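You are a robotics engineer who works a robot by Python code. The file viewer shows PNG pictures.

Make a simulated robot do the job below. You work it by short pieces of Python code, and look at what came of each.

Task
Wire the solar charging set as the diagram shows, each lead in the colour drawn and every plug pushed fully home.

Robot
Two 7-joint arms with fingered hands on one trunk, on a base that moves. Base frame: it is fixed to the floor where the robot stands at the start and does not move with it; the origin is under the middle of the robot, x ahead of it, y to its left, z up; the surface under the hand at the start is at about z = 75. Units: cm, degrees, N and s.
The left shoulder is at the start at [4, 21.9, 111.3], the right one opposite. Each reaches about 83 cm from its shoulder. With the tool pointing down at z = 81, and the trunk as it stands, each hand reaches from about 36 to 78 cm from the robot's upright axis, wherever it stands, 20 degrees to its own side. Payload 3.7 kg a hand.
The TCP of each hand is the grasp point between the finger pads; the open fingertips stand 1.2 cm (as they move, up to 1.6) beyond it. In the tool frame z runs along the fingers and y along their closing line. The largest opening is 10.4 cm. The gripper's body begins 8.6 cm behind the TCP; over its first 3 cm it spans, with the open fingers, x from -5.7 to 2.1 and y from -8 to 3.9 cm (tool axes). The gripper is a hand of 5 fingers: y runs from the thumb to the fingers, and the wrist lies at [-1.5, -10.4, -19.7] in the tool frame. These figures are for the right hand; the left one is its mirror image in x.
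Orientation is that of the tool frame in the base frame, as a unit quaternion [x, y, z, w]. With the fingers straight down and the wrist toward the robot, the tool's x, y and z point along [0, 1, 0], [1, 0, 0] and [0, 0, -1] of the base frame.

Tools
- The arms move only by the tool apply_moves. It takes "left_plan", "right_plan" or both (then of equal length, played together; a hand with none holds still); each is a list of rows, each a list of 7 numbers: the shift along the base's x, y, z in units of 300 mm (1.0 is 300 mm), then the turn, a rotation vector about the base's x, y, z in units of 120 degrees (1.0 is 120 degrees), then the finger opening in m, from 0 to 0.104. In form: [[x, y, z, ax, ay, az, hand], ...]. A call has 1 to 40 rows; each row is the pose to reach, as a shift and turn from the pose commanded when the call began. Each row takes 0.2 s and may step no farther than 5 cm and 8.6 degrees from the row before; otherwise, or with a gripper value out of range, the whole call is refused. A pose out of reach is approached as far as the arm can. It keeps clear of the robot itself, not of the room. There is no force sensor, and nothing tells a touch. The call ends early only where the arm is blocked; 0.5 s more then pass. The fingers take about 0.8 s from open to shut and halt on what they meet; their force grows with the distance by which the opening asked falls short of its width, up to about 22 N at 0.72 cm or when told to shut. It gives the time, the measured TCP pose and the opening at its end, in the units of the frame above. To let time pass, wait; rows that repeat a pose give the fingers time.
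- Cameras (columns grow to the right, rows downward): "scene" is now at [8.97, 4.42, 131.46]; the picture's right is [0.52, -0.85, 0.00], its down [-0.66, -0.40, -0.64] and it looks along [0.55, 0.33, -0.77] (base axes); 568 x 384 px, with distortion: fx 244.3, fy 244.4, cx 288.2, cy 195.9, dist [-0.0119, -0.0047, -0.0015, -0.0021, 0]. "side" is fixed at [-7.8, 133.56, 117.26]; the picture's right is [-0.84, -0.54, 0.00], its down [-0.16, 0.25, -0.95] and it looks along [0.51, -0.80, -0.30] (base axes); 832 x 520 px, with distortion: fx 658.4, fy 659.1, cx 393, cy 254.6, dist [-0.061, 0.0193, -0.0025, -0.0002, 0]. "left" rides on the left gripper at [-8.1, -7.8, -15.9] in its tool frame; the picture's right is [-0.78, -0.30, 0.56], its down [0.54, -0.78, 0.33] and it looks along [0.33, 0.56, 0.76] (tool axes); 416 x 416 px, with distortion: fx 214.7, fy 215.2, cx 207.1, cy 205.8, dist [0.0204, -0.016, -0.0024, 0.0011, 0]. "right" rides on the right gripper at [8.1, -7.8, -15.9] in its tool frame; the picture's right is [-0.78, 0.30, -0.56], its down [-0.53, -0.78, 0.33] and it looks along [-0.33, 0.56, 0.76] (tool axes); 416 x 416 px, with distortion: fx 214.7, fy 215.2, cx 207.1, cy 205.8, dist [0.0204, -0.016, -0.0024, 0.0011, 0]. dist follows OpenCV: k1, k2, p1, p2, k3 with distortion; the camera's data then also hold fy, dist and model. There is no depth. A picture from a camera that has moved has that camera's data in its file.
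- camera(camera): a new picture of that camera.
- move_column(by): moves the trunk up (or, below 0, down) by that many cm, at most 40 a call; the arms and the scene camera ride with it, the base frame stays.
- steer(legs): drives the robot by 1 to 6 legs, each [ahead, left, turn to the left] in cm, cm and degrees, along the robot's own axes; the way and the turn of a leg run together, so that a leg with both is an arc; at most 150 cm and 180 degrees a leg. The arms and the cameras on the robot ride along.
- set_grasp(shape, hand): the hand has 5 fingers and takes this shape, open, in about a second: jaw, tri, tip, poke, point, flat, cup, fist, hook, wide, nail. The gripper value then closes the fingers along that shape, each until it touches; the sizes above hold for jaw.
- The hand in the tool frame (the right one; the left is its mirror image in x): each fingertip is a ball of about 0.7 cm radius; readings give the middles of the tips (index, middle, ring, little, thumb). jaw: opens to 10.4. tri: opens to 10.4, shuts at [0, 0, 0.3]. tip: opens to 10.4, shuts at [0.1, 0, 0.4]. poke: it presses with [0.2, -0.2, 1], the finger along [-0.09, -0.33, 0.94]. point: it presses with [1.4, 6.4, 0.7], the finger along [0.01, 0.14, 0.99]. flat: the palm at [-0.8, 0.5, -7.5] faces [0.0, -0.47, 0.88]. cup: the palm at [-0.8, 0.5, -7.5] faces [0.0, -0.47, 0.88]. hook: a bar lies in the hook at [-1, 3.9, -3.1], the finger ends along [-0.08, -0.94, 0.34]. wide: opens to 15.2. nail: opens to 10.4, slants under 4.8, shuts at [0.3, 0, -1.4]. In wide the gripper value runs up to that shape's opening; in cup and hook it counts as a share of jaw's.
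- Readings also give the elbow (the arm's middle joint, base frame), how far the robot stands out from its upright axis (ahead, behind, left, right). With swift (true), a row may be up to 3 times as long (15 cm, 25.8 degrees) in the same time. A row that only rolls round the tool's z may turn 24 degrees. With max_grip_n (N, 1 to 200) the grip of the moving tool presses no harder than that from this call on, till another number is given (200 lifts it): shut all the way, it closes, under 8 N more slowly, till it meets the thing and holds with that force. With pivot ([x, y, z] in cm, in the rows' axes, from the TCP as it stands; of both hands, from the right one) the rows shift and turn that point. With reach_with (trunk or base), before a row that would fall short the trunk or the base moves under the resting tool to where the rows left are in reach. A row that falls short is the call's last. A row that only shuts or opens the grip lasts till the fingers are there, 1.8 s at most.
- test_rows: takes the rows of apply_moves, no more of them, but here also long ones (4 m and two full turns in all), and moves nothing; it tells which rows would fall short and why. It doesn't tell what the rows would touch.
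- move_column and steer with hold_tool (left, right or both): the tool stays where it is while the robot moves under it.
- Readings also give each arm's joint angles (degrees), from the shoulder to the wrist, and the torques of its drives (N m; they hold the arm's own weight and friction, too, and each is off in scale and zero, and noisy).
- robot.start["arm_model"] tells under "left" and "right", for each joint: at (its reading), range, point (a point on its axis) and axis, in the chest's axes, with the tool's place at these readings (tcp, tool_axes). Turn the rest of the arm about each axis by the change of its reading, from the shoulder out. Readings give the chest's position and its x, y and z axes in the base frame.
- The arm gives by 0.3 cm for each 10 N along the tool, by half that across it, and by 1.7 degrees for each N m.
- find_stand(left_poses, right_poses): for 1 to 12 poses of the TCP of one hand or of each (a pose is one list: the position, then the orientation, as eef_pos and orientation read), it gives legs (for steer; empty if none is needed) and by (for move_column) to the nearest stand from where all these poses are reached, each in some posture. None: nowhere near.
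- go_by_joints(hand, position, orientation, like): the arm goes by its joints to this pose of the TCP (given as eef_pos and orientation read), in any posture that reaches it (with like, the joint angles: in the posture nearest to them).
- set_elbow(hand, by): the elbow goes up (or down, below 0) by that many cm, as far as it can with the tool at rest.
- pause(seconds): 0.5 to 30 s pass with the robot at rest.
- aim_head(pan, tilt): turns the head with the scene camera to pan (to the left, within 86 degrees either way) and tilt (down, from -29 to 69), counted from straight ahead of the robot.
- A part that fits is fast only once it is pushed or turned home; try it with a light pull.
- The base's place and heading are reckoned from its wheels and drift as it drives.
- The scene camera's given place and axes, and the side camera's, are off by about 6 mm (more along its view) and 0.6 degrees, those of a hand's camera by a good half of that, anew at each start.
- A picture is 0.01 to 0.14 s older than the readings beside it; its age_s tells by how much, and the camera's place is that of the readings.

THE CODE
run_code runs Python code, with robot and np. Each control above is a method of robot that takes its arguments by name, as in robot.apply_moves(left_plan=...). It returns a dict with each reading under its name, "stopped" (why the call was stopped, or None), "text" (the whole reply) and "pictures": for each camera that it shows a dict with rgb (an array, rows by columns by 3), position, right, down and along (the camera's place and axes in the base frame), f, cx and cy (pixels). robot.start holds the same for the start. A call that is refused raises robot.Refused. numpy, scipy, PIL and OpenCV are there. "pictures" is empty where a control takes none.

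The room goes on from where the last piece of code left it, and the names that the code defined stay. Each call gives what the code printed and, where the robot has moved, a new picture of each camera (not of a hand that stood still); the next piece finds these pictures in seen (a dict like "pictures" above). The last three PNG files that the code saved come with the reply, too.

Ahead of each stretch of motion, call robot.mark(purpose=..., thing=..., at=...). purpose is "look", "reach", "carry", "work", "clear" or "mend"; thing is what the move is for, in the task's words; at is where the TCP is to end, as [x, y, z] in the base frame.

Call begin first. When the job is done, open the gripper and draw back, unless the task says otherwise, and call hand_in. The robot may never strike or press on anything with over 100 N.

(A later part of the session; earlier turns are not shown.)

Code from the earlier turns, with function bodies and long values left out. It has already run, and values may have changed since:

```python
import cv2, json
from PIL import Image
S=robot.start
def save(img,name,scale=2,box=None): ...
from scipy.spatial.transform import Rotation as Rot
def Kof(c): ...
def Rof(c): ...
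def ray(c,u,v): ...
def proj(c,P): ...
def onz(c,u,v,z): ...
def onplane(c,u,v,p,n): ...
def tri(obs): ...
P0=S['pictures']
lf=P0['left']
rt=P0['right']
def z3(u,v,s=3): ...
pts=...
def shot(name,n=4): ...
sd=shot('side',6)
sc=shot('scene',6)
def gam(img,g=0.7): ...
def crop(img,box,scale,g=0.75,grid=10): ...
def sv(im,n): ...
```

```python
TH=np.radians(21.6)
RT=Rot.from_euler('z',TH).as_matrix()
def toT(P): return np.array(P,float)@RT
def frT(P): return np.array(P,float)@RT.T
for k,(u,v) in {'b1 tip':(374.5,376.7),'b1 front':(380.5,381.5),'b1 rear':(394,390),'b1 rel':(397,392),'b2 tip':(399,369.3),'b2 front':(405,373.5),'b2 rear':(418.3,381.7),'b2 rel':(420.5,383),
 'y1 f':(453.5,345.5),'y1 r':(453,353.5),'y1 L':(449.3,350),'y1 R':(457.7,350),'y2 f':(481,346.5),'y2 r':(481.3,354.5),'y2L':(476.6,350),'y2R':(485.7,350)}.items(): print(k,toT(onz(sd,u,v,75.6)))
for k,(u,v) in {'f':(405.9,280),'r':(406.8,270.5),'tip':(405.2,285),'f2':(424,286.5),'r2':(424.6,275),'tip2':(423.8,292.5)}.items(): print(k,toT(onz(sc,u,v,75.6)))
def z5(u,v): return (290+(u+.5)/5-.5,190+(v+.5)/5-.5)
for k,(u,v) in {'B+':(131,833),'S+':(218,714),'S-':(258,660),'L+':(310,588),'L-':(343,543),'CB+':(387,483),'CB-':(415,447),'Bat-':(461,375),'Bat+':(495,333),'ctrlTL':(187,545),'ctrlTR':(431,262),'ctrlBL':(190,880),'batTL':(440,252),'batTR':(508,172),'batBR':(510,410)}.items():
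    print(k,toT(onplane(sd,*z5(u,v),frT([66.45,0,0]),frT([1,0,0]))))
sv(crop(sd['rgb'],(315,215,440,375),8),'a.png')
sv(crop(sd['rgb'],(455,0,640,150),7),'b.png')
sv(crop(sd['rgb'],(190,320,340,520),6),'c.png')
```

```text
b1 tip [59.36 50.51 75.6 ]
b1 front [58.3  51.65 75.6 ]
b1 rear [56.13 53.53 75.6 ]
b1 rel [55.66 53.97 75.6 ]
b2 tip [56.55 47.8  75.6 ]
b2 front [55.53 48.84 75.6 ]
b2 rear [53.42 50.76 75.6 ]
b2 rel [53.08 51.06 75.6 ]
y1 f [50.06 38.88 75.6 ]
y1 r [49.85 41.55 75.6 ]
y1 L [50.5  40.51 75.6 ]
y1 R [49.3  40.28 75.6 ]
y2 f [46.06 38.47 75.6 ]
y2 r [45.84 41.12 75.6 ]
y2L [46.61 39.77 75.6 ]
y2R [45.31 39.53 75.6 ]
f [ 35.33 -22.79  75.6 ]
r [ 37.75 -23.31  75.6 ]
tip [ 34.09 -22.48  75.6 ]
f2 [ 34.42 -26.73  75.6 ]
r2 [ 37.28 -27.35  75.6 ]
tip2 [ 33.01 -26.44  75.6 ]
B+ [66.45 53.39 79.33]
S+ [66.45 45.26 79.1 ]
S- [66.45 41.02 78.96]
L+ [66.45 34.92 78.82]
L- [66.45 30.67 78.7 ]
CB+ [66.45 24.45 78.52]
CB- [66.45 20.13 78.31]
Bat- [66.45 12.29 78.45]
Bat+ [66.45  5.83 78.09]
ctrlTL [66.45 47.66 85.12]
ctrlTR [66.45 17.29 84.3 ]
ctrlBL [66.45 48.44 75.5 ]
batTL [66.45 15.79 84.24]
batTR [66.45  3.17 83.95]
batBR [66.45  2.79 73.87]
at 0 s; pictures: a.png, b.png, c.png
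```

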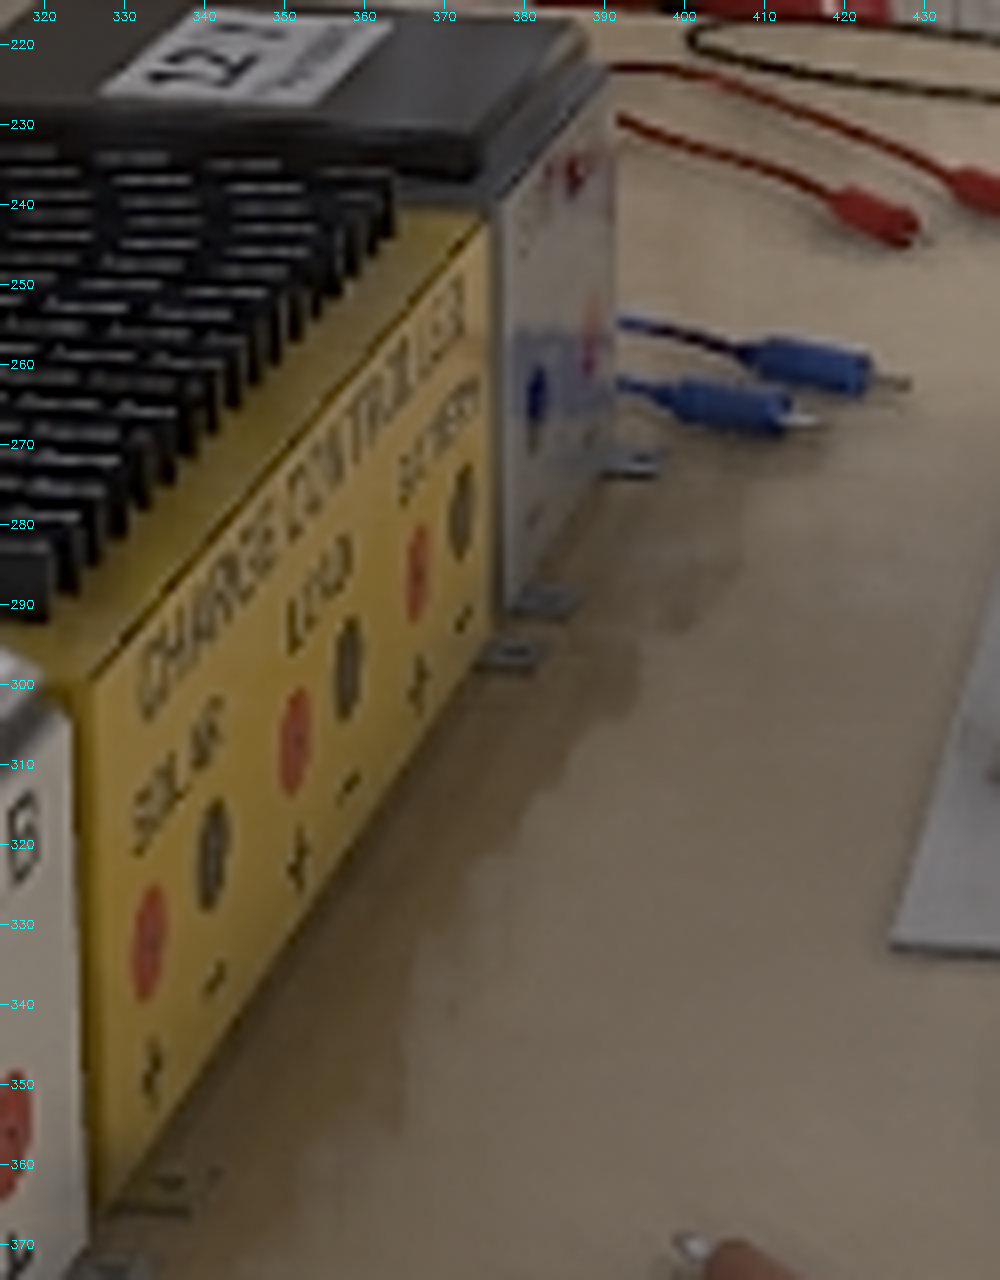

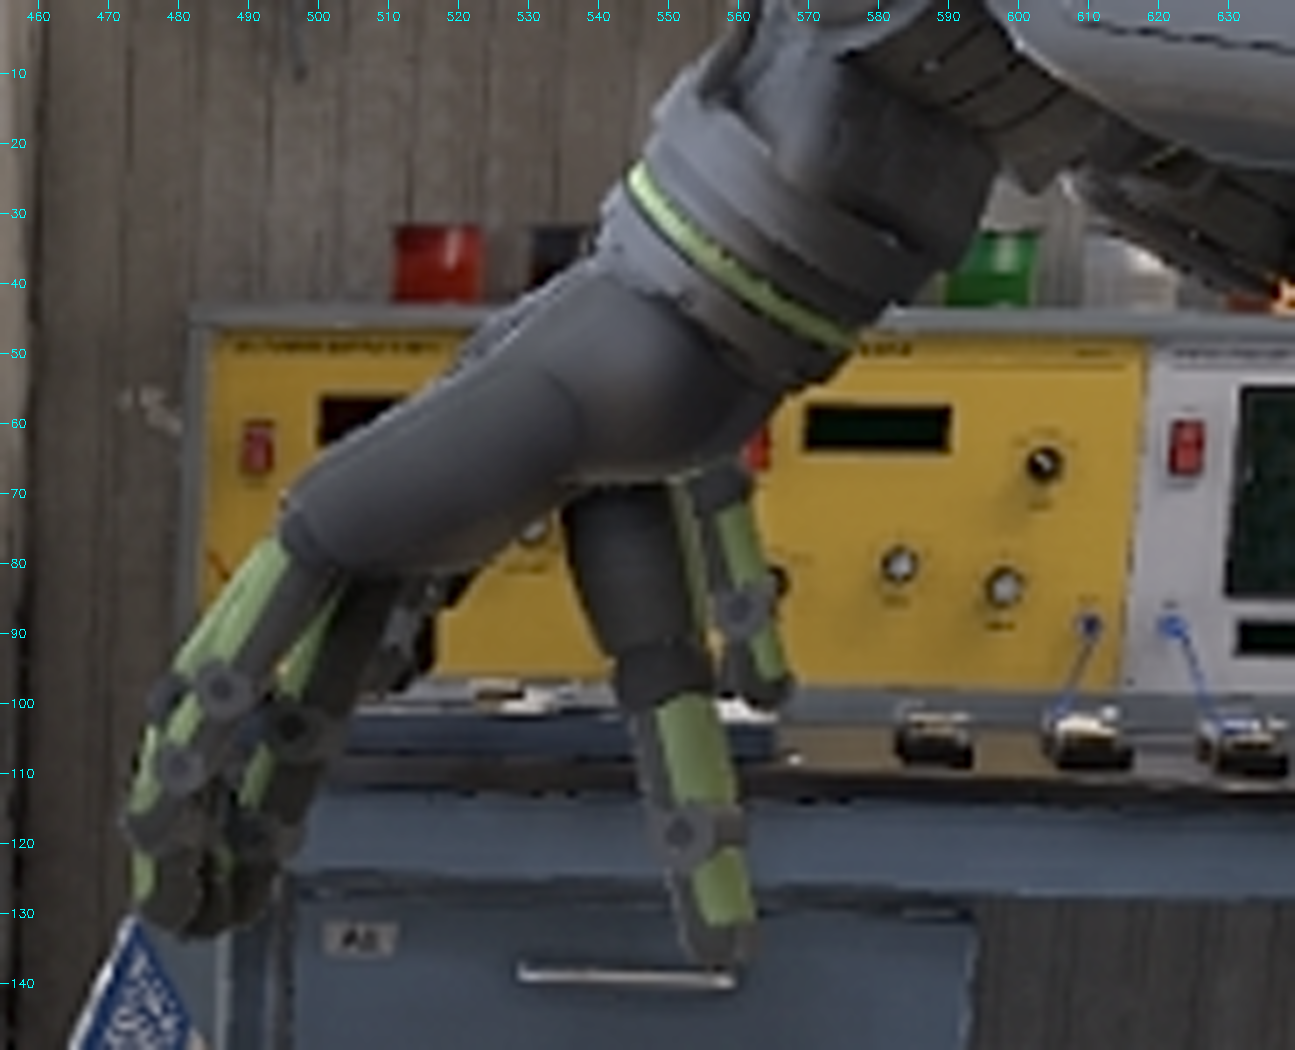

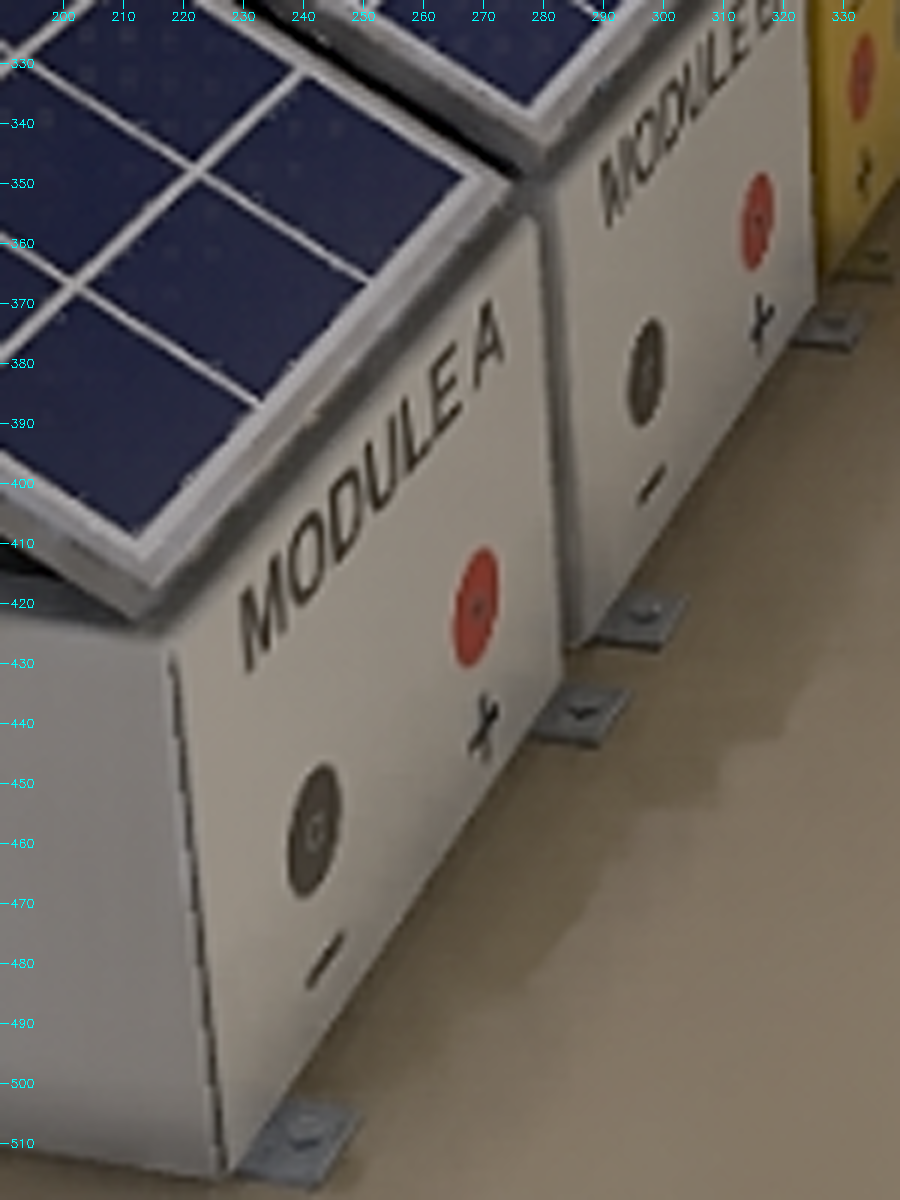

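```python
from scipy.optimize import least_squares
AM=S['arm_model']
def rotm(ax,a):
    x,y,z=ax;c,s=np.cos(a),np.sin(a);C=1-c
    return np.array([[c+x*x*C,x*y*C-z*s,x*z*C+y*s],[y*x*C+z*s,c+y*y*C,y*z*C-x*s],[z*x*C-y*s,z*y*C+x*s,c+z*z*C]])
ARM={}
for h in AM:
    m=AM[h];ax=np.array(m['axis'],float);ax/=np.linalg.norm(ax,axis=1)[:,None]
    Rt=np.array(m['tool_axes'],float).T;u_,s_,v_=np.linalg.svd(Rt)
    ARM[h]=dict(ax=ax,pt=np.array(m['point'],float),q0=np.array(m['at'],float),lim=np.array(m['range'],float),tcp=np.array(m['tcp'],float),R=u_@v_)
def fk(h,q):
    A=ARM[h];R=np.eye(3);t=np.zeros(3);P=[];X=[]
    for i in range(7):
        P.append(R@A['pt'][i]+t);X.append(R@A['ax'][i])
        Ri=rotm(A['ax'][i],np.radians(q[i]-A['q0'][i]));t=R@(A['pt'][i]-Ri@A['pt'][i])+t;R=R@Ri
    return R@A['tcp']+t,R@A['R'],np.array(P),np.array(X)
def ik(h,p,R,q,ez=None,it=60):
    q=np.array(q,float);lim=ARM[h]['lim']
    for i in range(it):
        t,Rc,P,X=fk(h,q)
        e=np.r_[p-t,20*Rot.from_matrix(R@Rc.T).as_rotvec()]
        J=np.vstack([np.cross(X,t-P).T,20*X.T])
        if ez is not None:
            je=np.r_[np.cross(X[:3],P[3]-P[:3])[:,2],np.zeros(4)]
            J=np.vstack([J,0.3*je]);e=np.r_[e,0.3*(ez-P[3,2])]
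        n=np.linalg.norm(e)
        if n<0.01:break
        if n>10:e*=10/n
        dq=J.T@np.linalg.solve(J@J.T+1.0*np.eye(len(e)),e)
        q=np.clip(q+np.degrees(dq),lim[:,0],lim[:,1])
    return q,n
def toolR(h,yaw,roll=0,tilt=0):
    # yaw: heading of the plug axis (index side leads), in the frame used
    a=np.array([1.,0,0]);z=np.array([0,0,-1.]);x=a if h=='right' else -a
    R=np.stack([x,np.cross(z,x),z],1)
    return Rot.from_euler('z',yaw,degrees=True).as_matrix()@Rot.from_euler('x',roll,degrees=True).as_matrix()@Rot.from_euler('y',-tilt,degrees=True).as_matrix()@R
# board as point cloud in table frame
bp=[]
for s in np.linspace(0,1,28):
    for w in np.linspace(0,1,43):
        b=np.array([35.7,33.4,75])*(1-w)+np.array([38.0,-8.3,75])*w;t=np.array([50.7,34.6,102])*(1-w)+np.array([52.2,-7.2,102])*w
        bp.append(b*(1-s)+t*s)
        if 0.08<w<0.92: bp.append(np.array([54.5,34-42*w,75])*(1-s)+np.array([49.5,34-42*w,97])*s)
bp=np.array(bp)
def segd(a,b,Q):
    d=b-a;s=np.clip((Q-a)@d/(d@d),0,1);return np.linalg.norm(Q-a-s[:,None]*d,axis=1).min()
def study(h,tcpT,RTool,stand,zc=123.2):
    Rb=Rot.from_euler('z',stand[2],degrees=True).as_matrix();c=np.array([stand[0],stand[1],zc])
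    p=Rb.T@(np.array(tcpT)-c);R=Rb.T@RTool
    rng=np.random.default_rng(0);out=[]
    for ez in (-15,-8,0,8,15):
        sols=[]
        for k in range(10):
            lim=ARM[h]['lim'];q,n=ik(h,p,R,rng.uniform(lim[:,0]*.7,lim[:,1]*.7),ez)
            if n<0.05 and not any(np.abs(q-s).max()<3 for s in sols): sols.append(q)
        for q in sols:
            t,Rc,P,X=fk(h,q);W=P@Rb.T+c
            print('  ez',ez,'q',q.round(0),'elbow',W[3].round(0),'fore',round(segd(W[3],W[5],bp),1))
for st in [(15,20,0),(15,40,0)]:
    for h in ('right','left'):
        print(h,st);study(h,[62,15,80],toolR(h,0),st)
```

```text
right (15, 20, 0)
  ez -15 q [  62.   -2.  -92.   59.   50. -108.  154.] elbow [ 47.   1. 108.] fore 2.8
  ez -15 q [  62.   -2.  -92.   59. -130.  108.  -26.] elbow [ 47.   1. 108.] fore 2.8
  ez -8 q [  77.   -7. -122.   59.   81.  -93.  161.] elbow [ 49.   3. 115.] fore 6.1
  ez -8 q [  77.   -7. -122.   59.  -99.   93.  -19.] elbow [ 49.   3. 115.] fore 6.1
left (15, 20, 0)
right (15, 40, 0)
  ez -15 q [  58.   31.  -86.   83.   42. -106.  145.] elbow [ 43.   3. 108.] fore 1.9
  ez -15 q [  58.   31.  -86.   83. -138.  106.  -35.] elbow [ 43.   3. 108.] fore 1.9
  ez -8 q [  75.   28. -114.   83.   62.  -92.  155.] elbow [ 47.   5. 115.] fore 5.3
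  ez 0 q [  93.   14. -146.   83.   86.  -70.  162.] elbow [ 50.  11. 123.] fore 7.6
  ez 0 q [  93.   14. -146.   83.  -94.   70.  -18.] elbow [ 50.  11. 123.] fore 7.6
left (15, 40, 0)
at 0 s; pictures: none, as the robot has not moved
```

```python
# analytic-ish IK over the elbow swivel
def setup(h):
    A=ARM[h];t,R,P,X=fk(h,A['q0'])
    A['sh']=P[1].copy();A['wT']=R.T@(P[5]-t)
    qs=np.arange(2,144.1,1.0);d=[]
    for q4 in qs:
        q=A['q0'].copy();q[3]=q4;d.append(np.linalg.norm(fk(h,q)[2][5]-P[1]))
    A['q4s']=qs;A['ds']=np.array(d);print(h,A['sh'],A['wT'],max(d),min(d),qs[np.argmax(d)])
for h in ARM: setup(h)
def sub2(a1,a2,p,q):
    c12=a1@a2;al=(c12*(a2@p)-a1@q)/(c12**2-1);be=(c12*(a1@q)-a2@p)/(c12**2-1);n=np.cross(a1,a2)
    g=(p@p-al*al-be*be-2*al*be*c12)/(n@n)
    if g<0: return []
    return [(sub1(a1,z,q),sub1(a2,p,z)) for z in (al*a1+be*a2+s*np.sqrt(g)*n for s in (1,-1))]
def sub1(a,p,q):
    p=p-a*(a@p);q=q-a*(a@q);return np.arctan2(a@np.cross(p,q),p@q)
def dec3(ax,R,q0,lim):
    out=[]
    for t1,t2 in sub2(ax[0],ax[1],ax[2],R@ax[2]):
        R3=(rotm(ax[0],t1)@rotm(ax[1],t2)).T@R;e=np.cross(ax[2],[.3,.5,.8]);t3=sub1(ax[2],e,R3@e)
        q=(q0+np.degrees([t1,t2,t3])+180)%360-180
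        if (q>=lim[:,0]).all() and (q<=lim[:,1]).all(): out.append(q)
    return out
def iks(h,p,R,step=10):
    A=ARM[h];w=p+R@A['wT']-A['sh'];d=np.linalg.norm(w);k=np.argmax(A['ds'])
    if d>A['ds'].max() or d<A['ds'].min(): return []
    q4=np.interp(-d,-A['ds'][k:],A['q4s'][k:]);q=A['q0'].copy();q[3]=q4
    w0=fk(h,q)[2][5]-A['sh'];Ra=Rot.align_vectors([w/d],[w0/np.linalg.norm(w0)])[0].as_matrix()
    R4=rotm(A['ax'][3],np.radians(q4-A['q0'][3]));out=[]
    for s in np.radians(np.arange(0,360,step)):
        Rs=rotm(w/d,s)@Ra
        for qa in dec3(A['ax'][:3],Rs,A['q0'][:3],A['lim'][:3]):
            for qb in dec3(A['ax'][4:],(Rs@R4).T@R@A['R'].T,A['q0'][4:],A['lim'][4:]): out.append(np.r_[qa,q4,qb])
    return out
def best(h,tcpT,RTool,stand,zc=123.2,verbose=False):
    Rb=Rot.from_euler('z',stand[2],degrees=True).as_matrix();c=np.array([stand[0],stand[1],zc])
    p=Rb.T@(np.array(tcpT)-c);R=Rb.T@RTool;res=[];lim=ARM[h]['lim']
    for q in iks(h,p,R):
        P=fk(h,q)[2];W=P@Rb.T+c;m=np.minimum(q-lim[:,0],lim[:,1]-q).min();f=segd(W[3],W[5],bp)
        res.append((min(m/10,(f-5.5)/1.5),round(m),round(f,1),q.round(0),W[3].round(0)))
    res.sort(key=lambda r:-r[0])
    if verbose: return res
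    return res[0] if res else None
keys=[('L brown pick','left',[57,52.8,76.1],-41,0),('L Bat+','left',[62,8,79.9],0,30),('L Bat+r15','left',[62,8,79.9],0,15),('L CB+','left',[62,26.5,79.9],0,20),('L yel','left',[46,40,76.1],-85,0),('L A-','left',[64,77,79.9],0,0),('L B+','left',[62,54,79.9],0,0),('L S+','left',[62,45.5,79.9],0,0),
('R blue','right',[62,1,76.1],175,0),('R Bat-','right',[62,14.5,79.9],0,-5),('R CB-','right',[62,22.5,79.9],0,-15),('R red','right',[61,-15,76.1],140,0),('R S+','right',[64,45.5,79.9],0,-35),('R S-','right',[64,41.5,79.9],0,-30)]
print(toolR('right',0,-30)@ARM['right']['wT'],toolR('left',0,30)@ARM['left']['wT'])
for st in [(18,20,0),(20,27,0),(20,34,0),(24,27,0)]:
    print(st)
    for n,h,p,yaw,roll in keys: print('  ',n,best(h,p,toolR(h,yaw,roll),st))
print(robot.test_rows(left_plan=[[0.3,0,0.2,0,0,0.5,0.03]])['text'])
```

```text
left [ 3.93 21.71  0.1 ] [  1.49 -10.45 -19.72] 61.138985172329186 22.76927023828648 8.0
right [  3.93 -22.12   0.02] [ -1.5  -10.45 -19.72] 61.13100413502929 22.78210307635585 8.0
[-1.5  18.91 11.86] [ -1.49 -18.91  11.86]
(18, 20, 0)
   L brown pick (np.float64(3.5197594467043247), 35, np.float64(11.6), array([ 47.,  58., -93., 109.,  17., -79., 122.]), array([ 36.,  67., 111.]))
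   L Bat+ None
   L Bat+r15 None
   L CB+ (np.float64(-0.5976263529236986), 2, np.float64(4.6), array([  75.,  -21., -142.,   47.,  -87.,  101.,  -18.]), array([ 50.,  29., 114.]))
   L yel (np.float64(1.651438564279664), 17, np.float64(12.2), array([  1.,  54., -61., 127., -12., -70.,  82.]), array([ 23.,  66., 103.]))
   L A- (np.float64(4.39626318934734), 44, np.float64(32.8), array([ 59.,  60., -89.,  67.,  47., -71., 115.]), array([ 37.,  68., 114.]))
   L B+ (np.float64(2.7407904142557413), 27, np.float64(13.5), array([  76.,   43., -116.,   92., -124.,   88.,  -28.]), array([ 45.,  62., 117.]))
   L S+ (np.float64(2.2712004786924247), 24, np.float64(8.9), array([  78.,   31., -118.,   91., -117.,   91.,  -19.]), array([ 49.,  56., 116.]))
   R blue (np.float64(1.7056585321020339), 26, np.float64(8.1), array([  74.,   43., -121.,   79.,  -42.,   31.,   93.]), array([ 45., -22., 116.]))
   R Bat- (np.float64(1.020725030744855), 12, np.float64(7.0), array([  81.,  -11., -131.,   63.,  -90.,   91.,  -13.]), array([ 52.,   5., 117.]))
   R CB- None
   R red (np.float64(6.133702376121894), 61, np.float64(17.4), array([ 25.,  62., -52.,  83.,  99., -38., -56.]), array([ 30., -29., 109.]))
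   R S+ None
   R S- None
(20, 27, 0)
   L brown pick (np.float64(2.902787252707455), 29, np.float64(11.6), array([ -8.,  13., -15., 112., -24., -86.,  66.]), array([21., 55., 92.]))
   L Bat+ None
   L Bat+r15 None
   L CB+ None
   L yel (np.float64(1.703400256259394), 17, np.float64(12.2), array([ 17.,  44., -84., 127., -16., -85.,  92.]), array([ 31.,  69., 100.]))
   L A- (np.float64(3.749829469576281), 37, np.float64(34.1), array([  66.,   60., -101.,   82.,   47.,  -78.,  129.]), array([ 40.,  75., 116.]))
   L B+ (np.float64(2.4327062006717823), 24, np.float64(13.5), array([  78.,   34., -120.,   96., -119.,   91.,  -17.]), array([ 50.,  65., 117.]))
   L S+ (np.float64(2.2541754832064216), 23, np.float64(9.5), array([  79.,   20., -121.,   91., -111.,   92.,  -10.]), array([ 53.,  58., 116.]))
   R blue (np.float64(1.146229724459485), 11, np.float64(7.6), array([ 80., -12., 132.,  79., 107.,  81.,  16.]), array([ 55.,  10., 116.]))
   R Bat- (np.float64(1.6165518186117083), 20, np.float64(7.9), array([  81.,    4., -127.,   81., -100.,   93.,   -7.]), array([ 55.,   4., 117.]))
   R CB- (np.float64(0.522426811704193), 5, np.float64(6.3), array([  75.,  -18., -132.,   55.,  -92.,  102.,  -13.]), array([ 52.,  16., 114.]))
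   R red (np.float64(6.862351181872951), 69, np.float64(16.7), array([ 36.,  70., -72.,  75., -52.,  35., 101.]), array([ 32., -24., 113.]))
   R S+ None
   R S- None
(20, 34, 0)
   L brown pick (np.float64(2.5939751300584986), 26, np.float64(11.6), array([ -6.,   4., -22., 110., -34., -89.,  68.]), array([22., 57., 92.]))
   L Bat+ None
   L Bat+r15 None
   L CB+ None
   L yel (np.float64(2.26319142223075), 23, np.float64(12.2), array([-25.,   6., -38., 121., -35., -69.,  43.]), array([12., 58., 94.]))
   L A- (np.float64(3.2412780866984234), 32, np.float64(34.2), array([  71.,   54., -109.,   88., -130.,   83.,  -40.]), array([ 43.,  80., 116.]))
   L B+ (np.float64(2.279090967367148), 23, np.float64(13.5), array([  79.,   23., -121.,   92., -112.,   92.,  -11.]), array([ 53.,  66., 116.]))
   L S+ (np.float64(2.145383966050332), 21, np.float64(9.7), array([  78.,    9., -121.,   83., -105.,   94.,   -8.]), array([ 55.,  59., 116.]))
   R blue (np.float64(1.2509307007999155), 13, np.float64(7.8), array([ 80.,   1., 134.,  71.,  98.,  80.,  15.]), array([ 55.,  10., 116.]))
   R Bat- (np.float64(1.5949762056162389), 18, np.float64(7.9), array([  83.,   15., -129.,   89., -105.,   91.,   -8.]), array([ 55.,   5., 118.]))
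   R CB- (np.float64(1.2961055937898238), 13, np.float64(7.6), array([  80.,   -7., -134.,   70.,  -94.,   98.,   -8.]), array([ 55.,  17., 116.]))
   R red (np.float64(5.722686987740827), 57, np.float64(14.4), array([ 20.,  63., -39.,  59., -62.,  54.,  93.]), array([ 31., -16., 109.]))
   R S+ None
   R S- None
(24, 27, 0)
   L brown pick (np.float64(2.5642566941061915), 26, np.float64(11.6), array([-18.,   5.,  -9., 118., -30., -81.,  59.]), array([20., 51., 93.]))
   L Bat+ None
   L Bat+r15 None
   L CB+ None
   L yel (np.float64(1.4307132482270248), 14, np.float64(12.2), array([  8.,  44., -82., 130., -24., -86.,  90.]), array([31., 69., 99.]))
   L A- (np.float64(3.672053272821131), 37, np.float64(34.2), array([  64.,   66., -102.,   91.,   45.,  -78.,  134.]), array([ 41.,  77., 117.]))
   L B+ (np.float64(2.3230755575482704), 23, np.float64(13.5), array([  78.,   37., -122.,  104., -120.,   92.,  -10.]), array([ 54.,  66., 117.]))
   L S+ (np.float64(2.207863272621148), 22, np.float64(9.9), array([  79.,   22., -123.,   99., -111.,   93.,   -3.]), array([ 57.,  59., 117.]))
   R blue (np.float64(1.5344630719796193), 22, np.float64(7.8), array([  76.,   56., -125.,   89.,  -40.,   30.,   84.]), array([ 46., -21., 117.]))
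   R Bat- (np.float64(1.6709116421060741), 17, np.float64(9.1), array([  83.,    4., -130.,   89.,  -98.,   92.,    1.]), array([ 59.,   4., 118.]))
   R CB- (np.float64(0.8609246220967577), 9, np.float64(8.1), array([  74.,  -14., -127.,   65.,  -95.,  106.,   -4.]), array([ 57.,  14., 114.]))
   R red (np.float64(6.098020201219944), 61, np.float64(16.8), array([  8.,  71., -41.,  83., -64.,  37., 105.]), array([ 31., -25., 112.]))
   R S+ None
   R S- None
every row is in reach
left fingertips at the last pose, as now bent (base frame): [[44.5, 40.3, 111.1], [43.1, 41.2, 111.0], [41.7, 42.1, 111.4], [40.2, 42.6, 113.3], [38.1, 30.4, 111.2]]
at 0 s; pictures: scene, side
```

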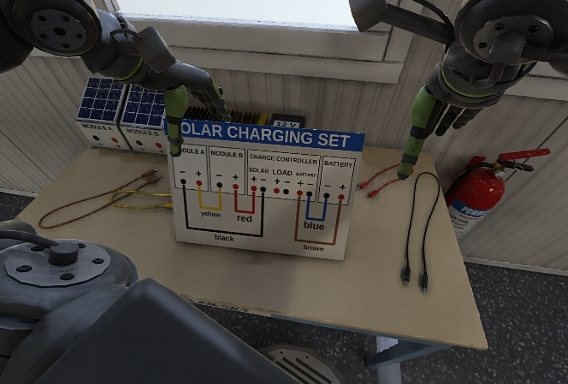

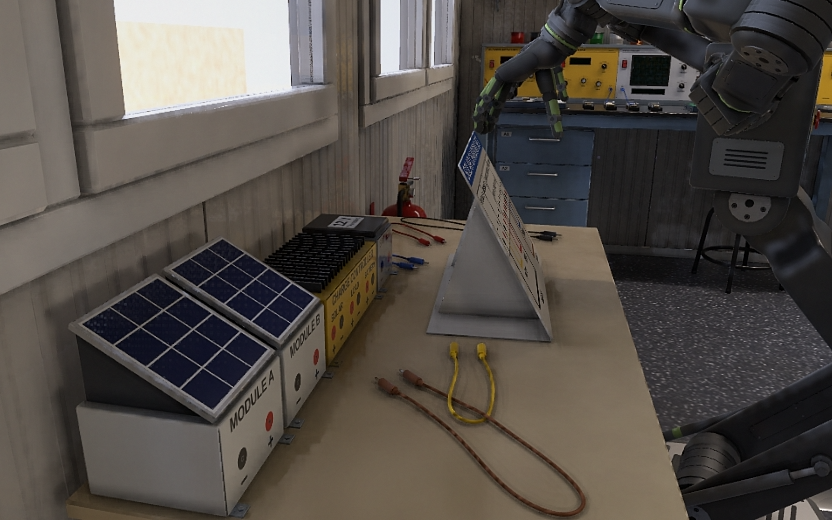

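```python
keys=[('L brown pick','left',[57,52.8,76.1],-41,0),('L Bat+','left',[62,8,79.9],0,-40),('L Bat+r25','left',[62,8,79.9],0,-25),('L CB+','left',[62,26.5,79.9],0,-30),('L yel','left',[46,40,76.1],-85,0),('L A-','left',[64,77,79.9],0,0),('L B+','left',[62,54,79.9],0,0),('L S+','left',[62,45.5,79.9],0,0),
('R blue','right',[62,1,76.1],175,0),('R Bat-','right',[62,14.5,79.9],0,10),('R CB-','right',[62,22.5,79.9],0,20),('R red','right',[61,-15,76.1],140,0),('R S+','right',[64,45.5,79.9],0,35),('R S-','right',[64,41.5,79.9],0,30),('R B+','right',[64,54,79.9],0,35),('R blk','right',[36,-26,76.1],170,0),('L blk','left',[36,-22,76.1],170,0)]
def show(r): return None if r is None else (round(float(r[0]),1),r[1],float(r[2]),r[3].tolist(),r[4].tolist())
for st in [(20,12,0),(20,20,0),(22,27,0),(22,36,0)]:
    print(st)
    for n,h,p,yaw,roll in keys: print('  ',n,show(best(h,p,toolR(h,yaw,roll),st)))
```

```text
(20, 12, 0)
   L brown pick (3.6, 36, 11.6, [-1.0, 58.0, -33.0, 108.0, 8.0, -72.0, 95.0], [25.0, 60.0, 106.0])
   L Bat+ (2.1, 24, 8.6, [83.0, 8.0, -123.0, 86.0, -95.0, 53.0, -8.0], [55.0, 36.0, 118.0])
   L Bat+r25 (2.0, 21, 8.5, [83.0, -2.0, -123.0, 78.0, -92.0, 69.0, -7.0], [55.0, 31.0, 118.0])
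   L CB+ (2.1, 23, 8.7, [84.0, 32.0, -124.0, 99.0, -105.0, 61.0, -17.0], [51.0, 49.0, 119.0])
   L yel (1.6, 16, 12.2, [-32.0, 55.0, -22.0, 128.0, -8.0, -52.0, 67.0], [15.0, 59.0, 106.0])
   L A- (5.3, 53, 29.5, [61.0, 62.0, -94.0, 55.0, 53.0, -60.0, 105.0], [38.0, 61.0, 115.0])
   L B+ (3.1, 31, 13.2, [72.0, 56.0, -111.0, 94.0, -130.0, 84.0, -36.0], [42.0, 59.0, 117.0])
   L S+ (1.9, 27, 8.4, [76.0, 44.0, -117.0, 97.0, -124.0, 88.0, -24.0], [47.0, 55.0, 117.0])
   R blue (2.9, 31, 9.9, [71.0, 37.0, -116.0, 86.0, 116.0, -25.0, -61.0], [49.0, -28.0, 114.0])
   R Bat- (1.5, 15, 7.7, [76.0, -8.0, -116.0, 67.0, -100.0, 90.0, -9.0], [54.0, -4.0, 115.0])
   R CB- (0.9, 9, 7.1, [70.0, -14.0, -107.0, 58.0, -105.0, 87.0, -13.0], [52.0, -1.0, 112.0])
   R red (4.8, 48, 17.6, [52.0, 64.0, -95.0, 96.0, 85.0, -19.0, -25.0], [36.0, -38.0, 113.0])
   R S+ None
   R S- None
   R B+ None
   R blk (3.5, 35, 31.2, [-31.0, 93.0, -38.0, 106.0, -23.0, 25.0, 43.0], [26.0, -42.0, 123.0])
   L blk None
(20, 20, 0)
   L brown pick (3.2, 32, 11.6, [29.0, 58.0, -73.0, 112.0, 11.0, -83.0, 115.0], [33.0, 68.0, 108.0])
   L Bat+ (1.9, 20, 8.3, [76.0, -3.0, -114.0, 73.0, -97.0, 61.0, -9.0], [54.0, 38.0, 115.0])
   L Bat+r25 (1.1, 11, 7.4, [70.0, -12.0, -106.0, 60.0, -104.0, 82.0, -12.0], [53.0, 33.0, 112.0])
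   L CB+ (2.3, 23, 9.2, [84.0, 19.0, -124.0, 94.0, -101.0, 62.0, -10.0], [54.0, 50.0, 119.0])
   L yel (1.5, 15, 12.2, [-5.0, 54.0, -58.0, 129.0, -16.0, -70.0, 82.0], [23.0, 66.0, 103.0])
   L A- (4.3, 43, 33.1, [58.0, 63.0, -89.0, 72.0, 46.0, -72.0, 117.0], [38.0, 69.0, 115.0])
   L B+ (2.7, 27, 13.5, [76.0, 45.0, -117.0, 97.0, -125.0, 88.0, -25.0], [47.0, 63.0, 117.0])
   L S+ (2.4, 24, 9.2, [78.0, 32.0, -120.0, 95.0, -117.0, 91.0, -15.0], [51.0, 57.0, 117.0])
   R blue (2.0, 23, 8.5, [76.0, 45.0, -124.0, 84.0, -42.0, 27.0, 94.0], [47.0, -23.0, 116.0])
   R Bat- (2.0, 21, 8.6, [84.0, 2.0, -126.0, 82.0, -95.0, 80.0, -6.0], [55.0, -2.0, 119.0])
   R CB- (2.0, 22, 8.6, [78.0, -1.0, -117.0, 76.0, -99.0, 79.0, -8.0], [55.0, 0.0, 116.0])
   R red (5.7, 57, 17.5, [20.0, 65.0, -50.0, 87.0, 98.0, -36.0, -55.0], [30.0, -30.0, 110.0])
   R S+ None
   R S- None
   R B+ None
   R blk (4.3, 43, 31.2, [-23.0, 94.0, -47.0, 91.0, -14.0, 40.0, 33.0], [25.0, -34.0, 123.0])
   L blk None
(22, 27, 0)
   L brown pick (2.9, 29, 11.6, [-12.0, 13.0, -15.0, 115.0, -25.0, -86.0, 66.0], [21.0, 55.0, 93.0])
   L Bat+ (1.0, 11, 7.0, [65.0, -12.0, -100.0, 62.0, -110.0, 72.0, -11.0], [53.0, 40.0, 110.0])
   L Bat+r25 None
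   L CB+ (2.6, 31, 9.4, [79.0, 11.0, -116.0, 91.0, -104.0, 69.0, -4.0], [57.0, 53.0, 116.0])
   L yel (1.6, 16, 12.2, [13.0, 44.0, -83.0, 128.0, -19.0, -86.0, 91.0], [32.0, 69.0, 100.0])
   L A- (3.7, 37, 34.2, [65.0, 63.0, -101.0, 87.0, 46.0, -78.0, 131.0], [40.0, 76.0, 116.0])
   L B+ (2.4, 24, 13.5, [78.0, 36.0, -121.0, 100.0, -119.0, 91.0, -14.0], [52.0, 66.0, 117.0])
   L S+ (2.2, 22, 9.7, [79.0, 21.0, -122.0, 95.0, -111.0, 93.0, -6.0], [55.0, 59.0, 116.0])
   R blue (1.2, 26, 7.3, [74.0, 54.0, -121.0, 84.0, -40.0, 33.0, 84.0], [45.0, -20.0, 117.0])
   R Bat- (2.1, 25, 8.6, [81.0, 17.0, -122.0, 95.0, -106.0, 84.0, -5.0], [56.0, -3.0, 117.0])
   R CB- (2.4, 27, 9.1, [81.0, 10.0, -120.0, 91.0, -102.0, 76.0, -3.0], [57.0, 1.0, 117.0])
   R red (6.5, 65, 16.7, [16.0, 69.0, -46.0, 79.0, -64.0, 39.0, 106.0], [31.0, -24.0, 112.0])
   R S+ (0.5, 5, 7.4, [65.0, -18.0, -99.0, 51.0, 71.0, -77.0, 163.0], [53.0, 16.0, 110.0])
   R S- (1.0, 10, 7.8, [66.0, -13.0, -99.0, 58.0, -111.0, 82.0, -14.0], [54.0, 14.0, 110.0])
   R B+ None
   R blk (2.5, 25, 30.4, [-41.0, 49.0, 33.0, 76.0, 96.0, -87.0, -121.0], [14.0, -20.0, 107.0])
   L blk None
(22, 36, 0)
   L brown pick (2.4, 24, 11.6, [-8.0, 4.0, -26.0, 111.0, -36.0, -91.0, 71.0], [23.0, 59.0, 92.0])
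   L Bat+ None
   L Bat+r25 None
   L CB+ (2.1, 22, 8.6, [66.0, -1.0, -100.0, 76.0, -112.0, 82.0, -8.0], [55.0, 55.0, 110.0])
   L yel (2.3, 23, 12.2, [-26.0, 6.0, -43.0, 121.0, -40.0, -71.0, 48.0], [13.0, 60.0, 94.0])
   L A- (3.1, 31, 34.2, [73.0, 54.0, -112.0, 94.0, -130.0, 84.0, -35.0], [45.0, 82.0, 117.0])
   L B+ (2.2, 22, 13.5, [79.0, 20.0, -122.0, 95.0, -110.0, 93.0, -6.0], [56.0, 67.0, 116.0])
   L S+ (2.1, 21, 9.9, [79.0, 6.0, -122.0, 85.0, -103.0, 94.0, -3.0], [57.0, 59.0, 116.0])
   R blue (1.8, 21, 8.1, [76.0, -0.0, 126.0, 73.0, 104.0, 87.0, 12.0], [56.0, 12.0, 114.0])
   R Bat- (1.7, 23, 8.1, [82.0, 32.0, -124.0, 102.0, -113.0, 82.0, -11.0], [53.0, -1.0, 118.0])
   R CB- (2.2, 24, 8.8, [83.0, 25.0, -123.0, 100.0, -107.0, 74.0, -7.0], [55.0, 2.0, 118.0])
   R red (5.6, 56, 14.2, [47.0, 71.0, -89.0, 58.0, -27.0, 45.0, 76.0], [35.0, -15.0, 115.0])
   R S+ (2.2, 22, 10.1, [73.0, -1.0, -108.0, 74.0, -103.0, 71.0, -10.0], [56.0, 16.0, 113.0])
   R S- (2.6, 26, 10.2, [73.0, 3.0, -109.0, 78.0, -105.0, 75.0, -9.0], [56.0, 14.0, 113.0])
   R B+ (0.7, 7, 7.7, [65.0, -16.0, -99.0, 53.0, 71.0, -77.0, 164.0], [53.0, 25.0, 110.0])
   R blk (4.0, 40, 27.7, [20.0, 81.0, -90.0, 43.0, -10.0, 75.0, 22.0], [28.0, -17.0, 117.0])
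   L blk None
at 0 s; pictures: none, as the robot has not moved
```

```python
print('frame corner',toT(tri([(sc,*z3(1192,250)),(rt,*z3(610,190)),(sd,*z3(675,282,2))])[0]))
print('hip',onplane(sd,749,203,[0,10,0],[0,1,0]),'chest front',onplane(sd,690,185,[0,13,0],[0,1,0]),'thigh',onplane(sd,832,350,[0,8,0],[0,1,0]))
START=dict(sc=sc,sd=sd,lf=lf,rt=rt)
def st(r):
    for k in ('stopped','t','robot x, y, heading','chest position'): print(k,r.get(k),end='; ')
    print()
    for h in ('left','right'):
        R=RT.T@Rot.from_quat(r[h+'_orientation']).as_matrix()
        print(h,'T',toT(r[h+'_eef_pos']),'w',r[h+'_width'],'elbow',toT(r[h+'_elbow']),'q',np.array(r[h+'_joint angles']))
robot.mark(purpose='reach',thing='brown lead',at=[30.,61.,117.])
r=robot.move_column(by=12);st(r)
r=robot.steer(legs=[[18.2,22.9,21.6]]);st(r)
print(toT([*r['robot x, y, heading'][:2],0]))
r=robot.aim_head(pan=10,tilt=52)
```

```text
frame corner [ 83.72 -18.9   97.85]
hip [-0.72 10.   92.5 ] chest front [ 8.69 13.   95.07] thigh [-17.35   8.    68.29]
stopped None; t 2.1; robot x, y, heading [-0.36, 0.25, 0.1]; chest position [0.07, 0.29, 123.33]; 
left T [ 43.08  21.35 117.2 ] w 10.34 elbow [ 15.52  49.05 132.68] q [ 48.1 113.2 -23.3 135.4  99.  -66.4  36.5]
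right T [ 40.84 -12.55 120.27] w 10.37 elbow [ 20.14 -37.45 136.33] q [ 114.3   13.6  -82.9  105.5 -100.9   97.1  -89.6]
stopped None; t 4.7; robot x, y, heading [13.6, 25.66, 22.0]; chest position [13.63, 26.39, 123.23]; 
left T [ 53.92  55.19 117.21] w 10.34 elbow [ 18.16  70.4  132.56] q [ 48.1 113.1 -23.1 135.4  99.1 -66.5  36.6]
right T [ 64.62  23.19 120.24] w 10.37 elbow [ 54.76  -8.   136.49] q [ 114.4   13.7  -82.8  105.4 -100.8   97.2  -89.8]
[22.09 18.85  0.  ]
at 6 s; pictures: scene, right, left, side
```

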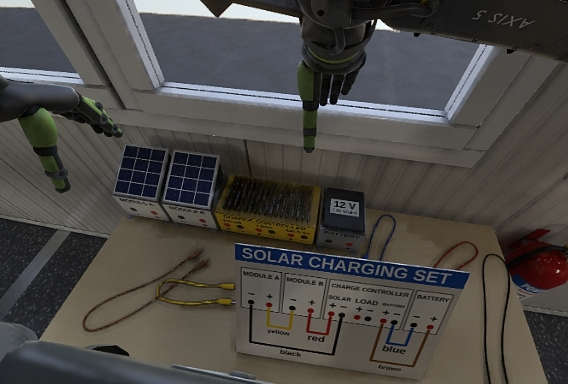

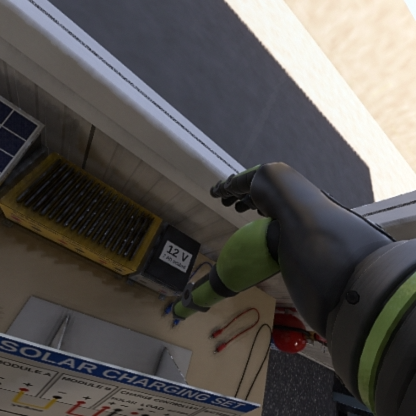

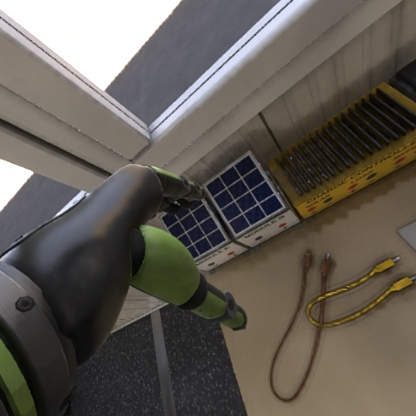

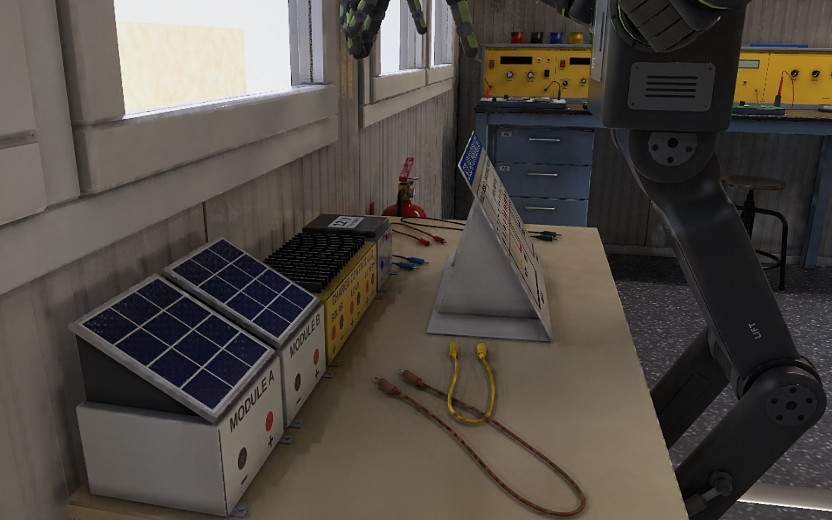

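```python
V1={k:shot(k,4) for k in ('scene','left','right','side')}
V1r=r
robot.mark(purpose='reach',thing='brown lead',at=list(frT([57,52.8,76.1])))
r=robot.set_grasp(shape='tri',hand='left');print(r['left_fingertips'],r['left_width'])
sv(crop(V1['scene']['rgb'],(100,135,410,335),5,grid=20),'a.png')
sv(crop(V1['left']['rgb'],(150,70,416,416),4,grid=20),'b.png')
sv(crop(V1['right']['rgb'],(0,130,300,416),4,grid=20),'c.png')
```

```text
[[-0.8, 5.85, 0.28], [0.92, 5.87, 0.52], [2.53, -0.79, -5.29], [3.7, -0.89, -5.61], [0.02, -5.87, 0.2]] 10.22
at 7 s; pictures: scene, side, a.png, b.png, c.png
```

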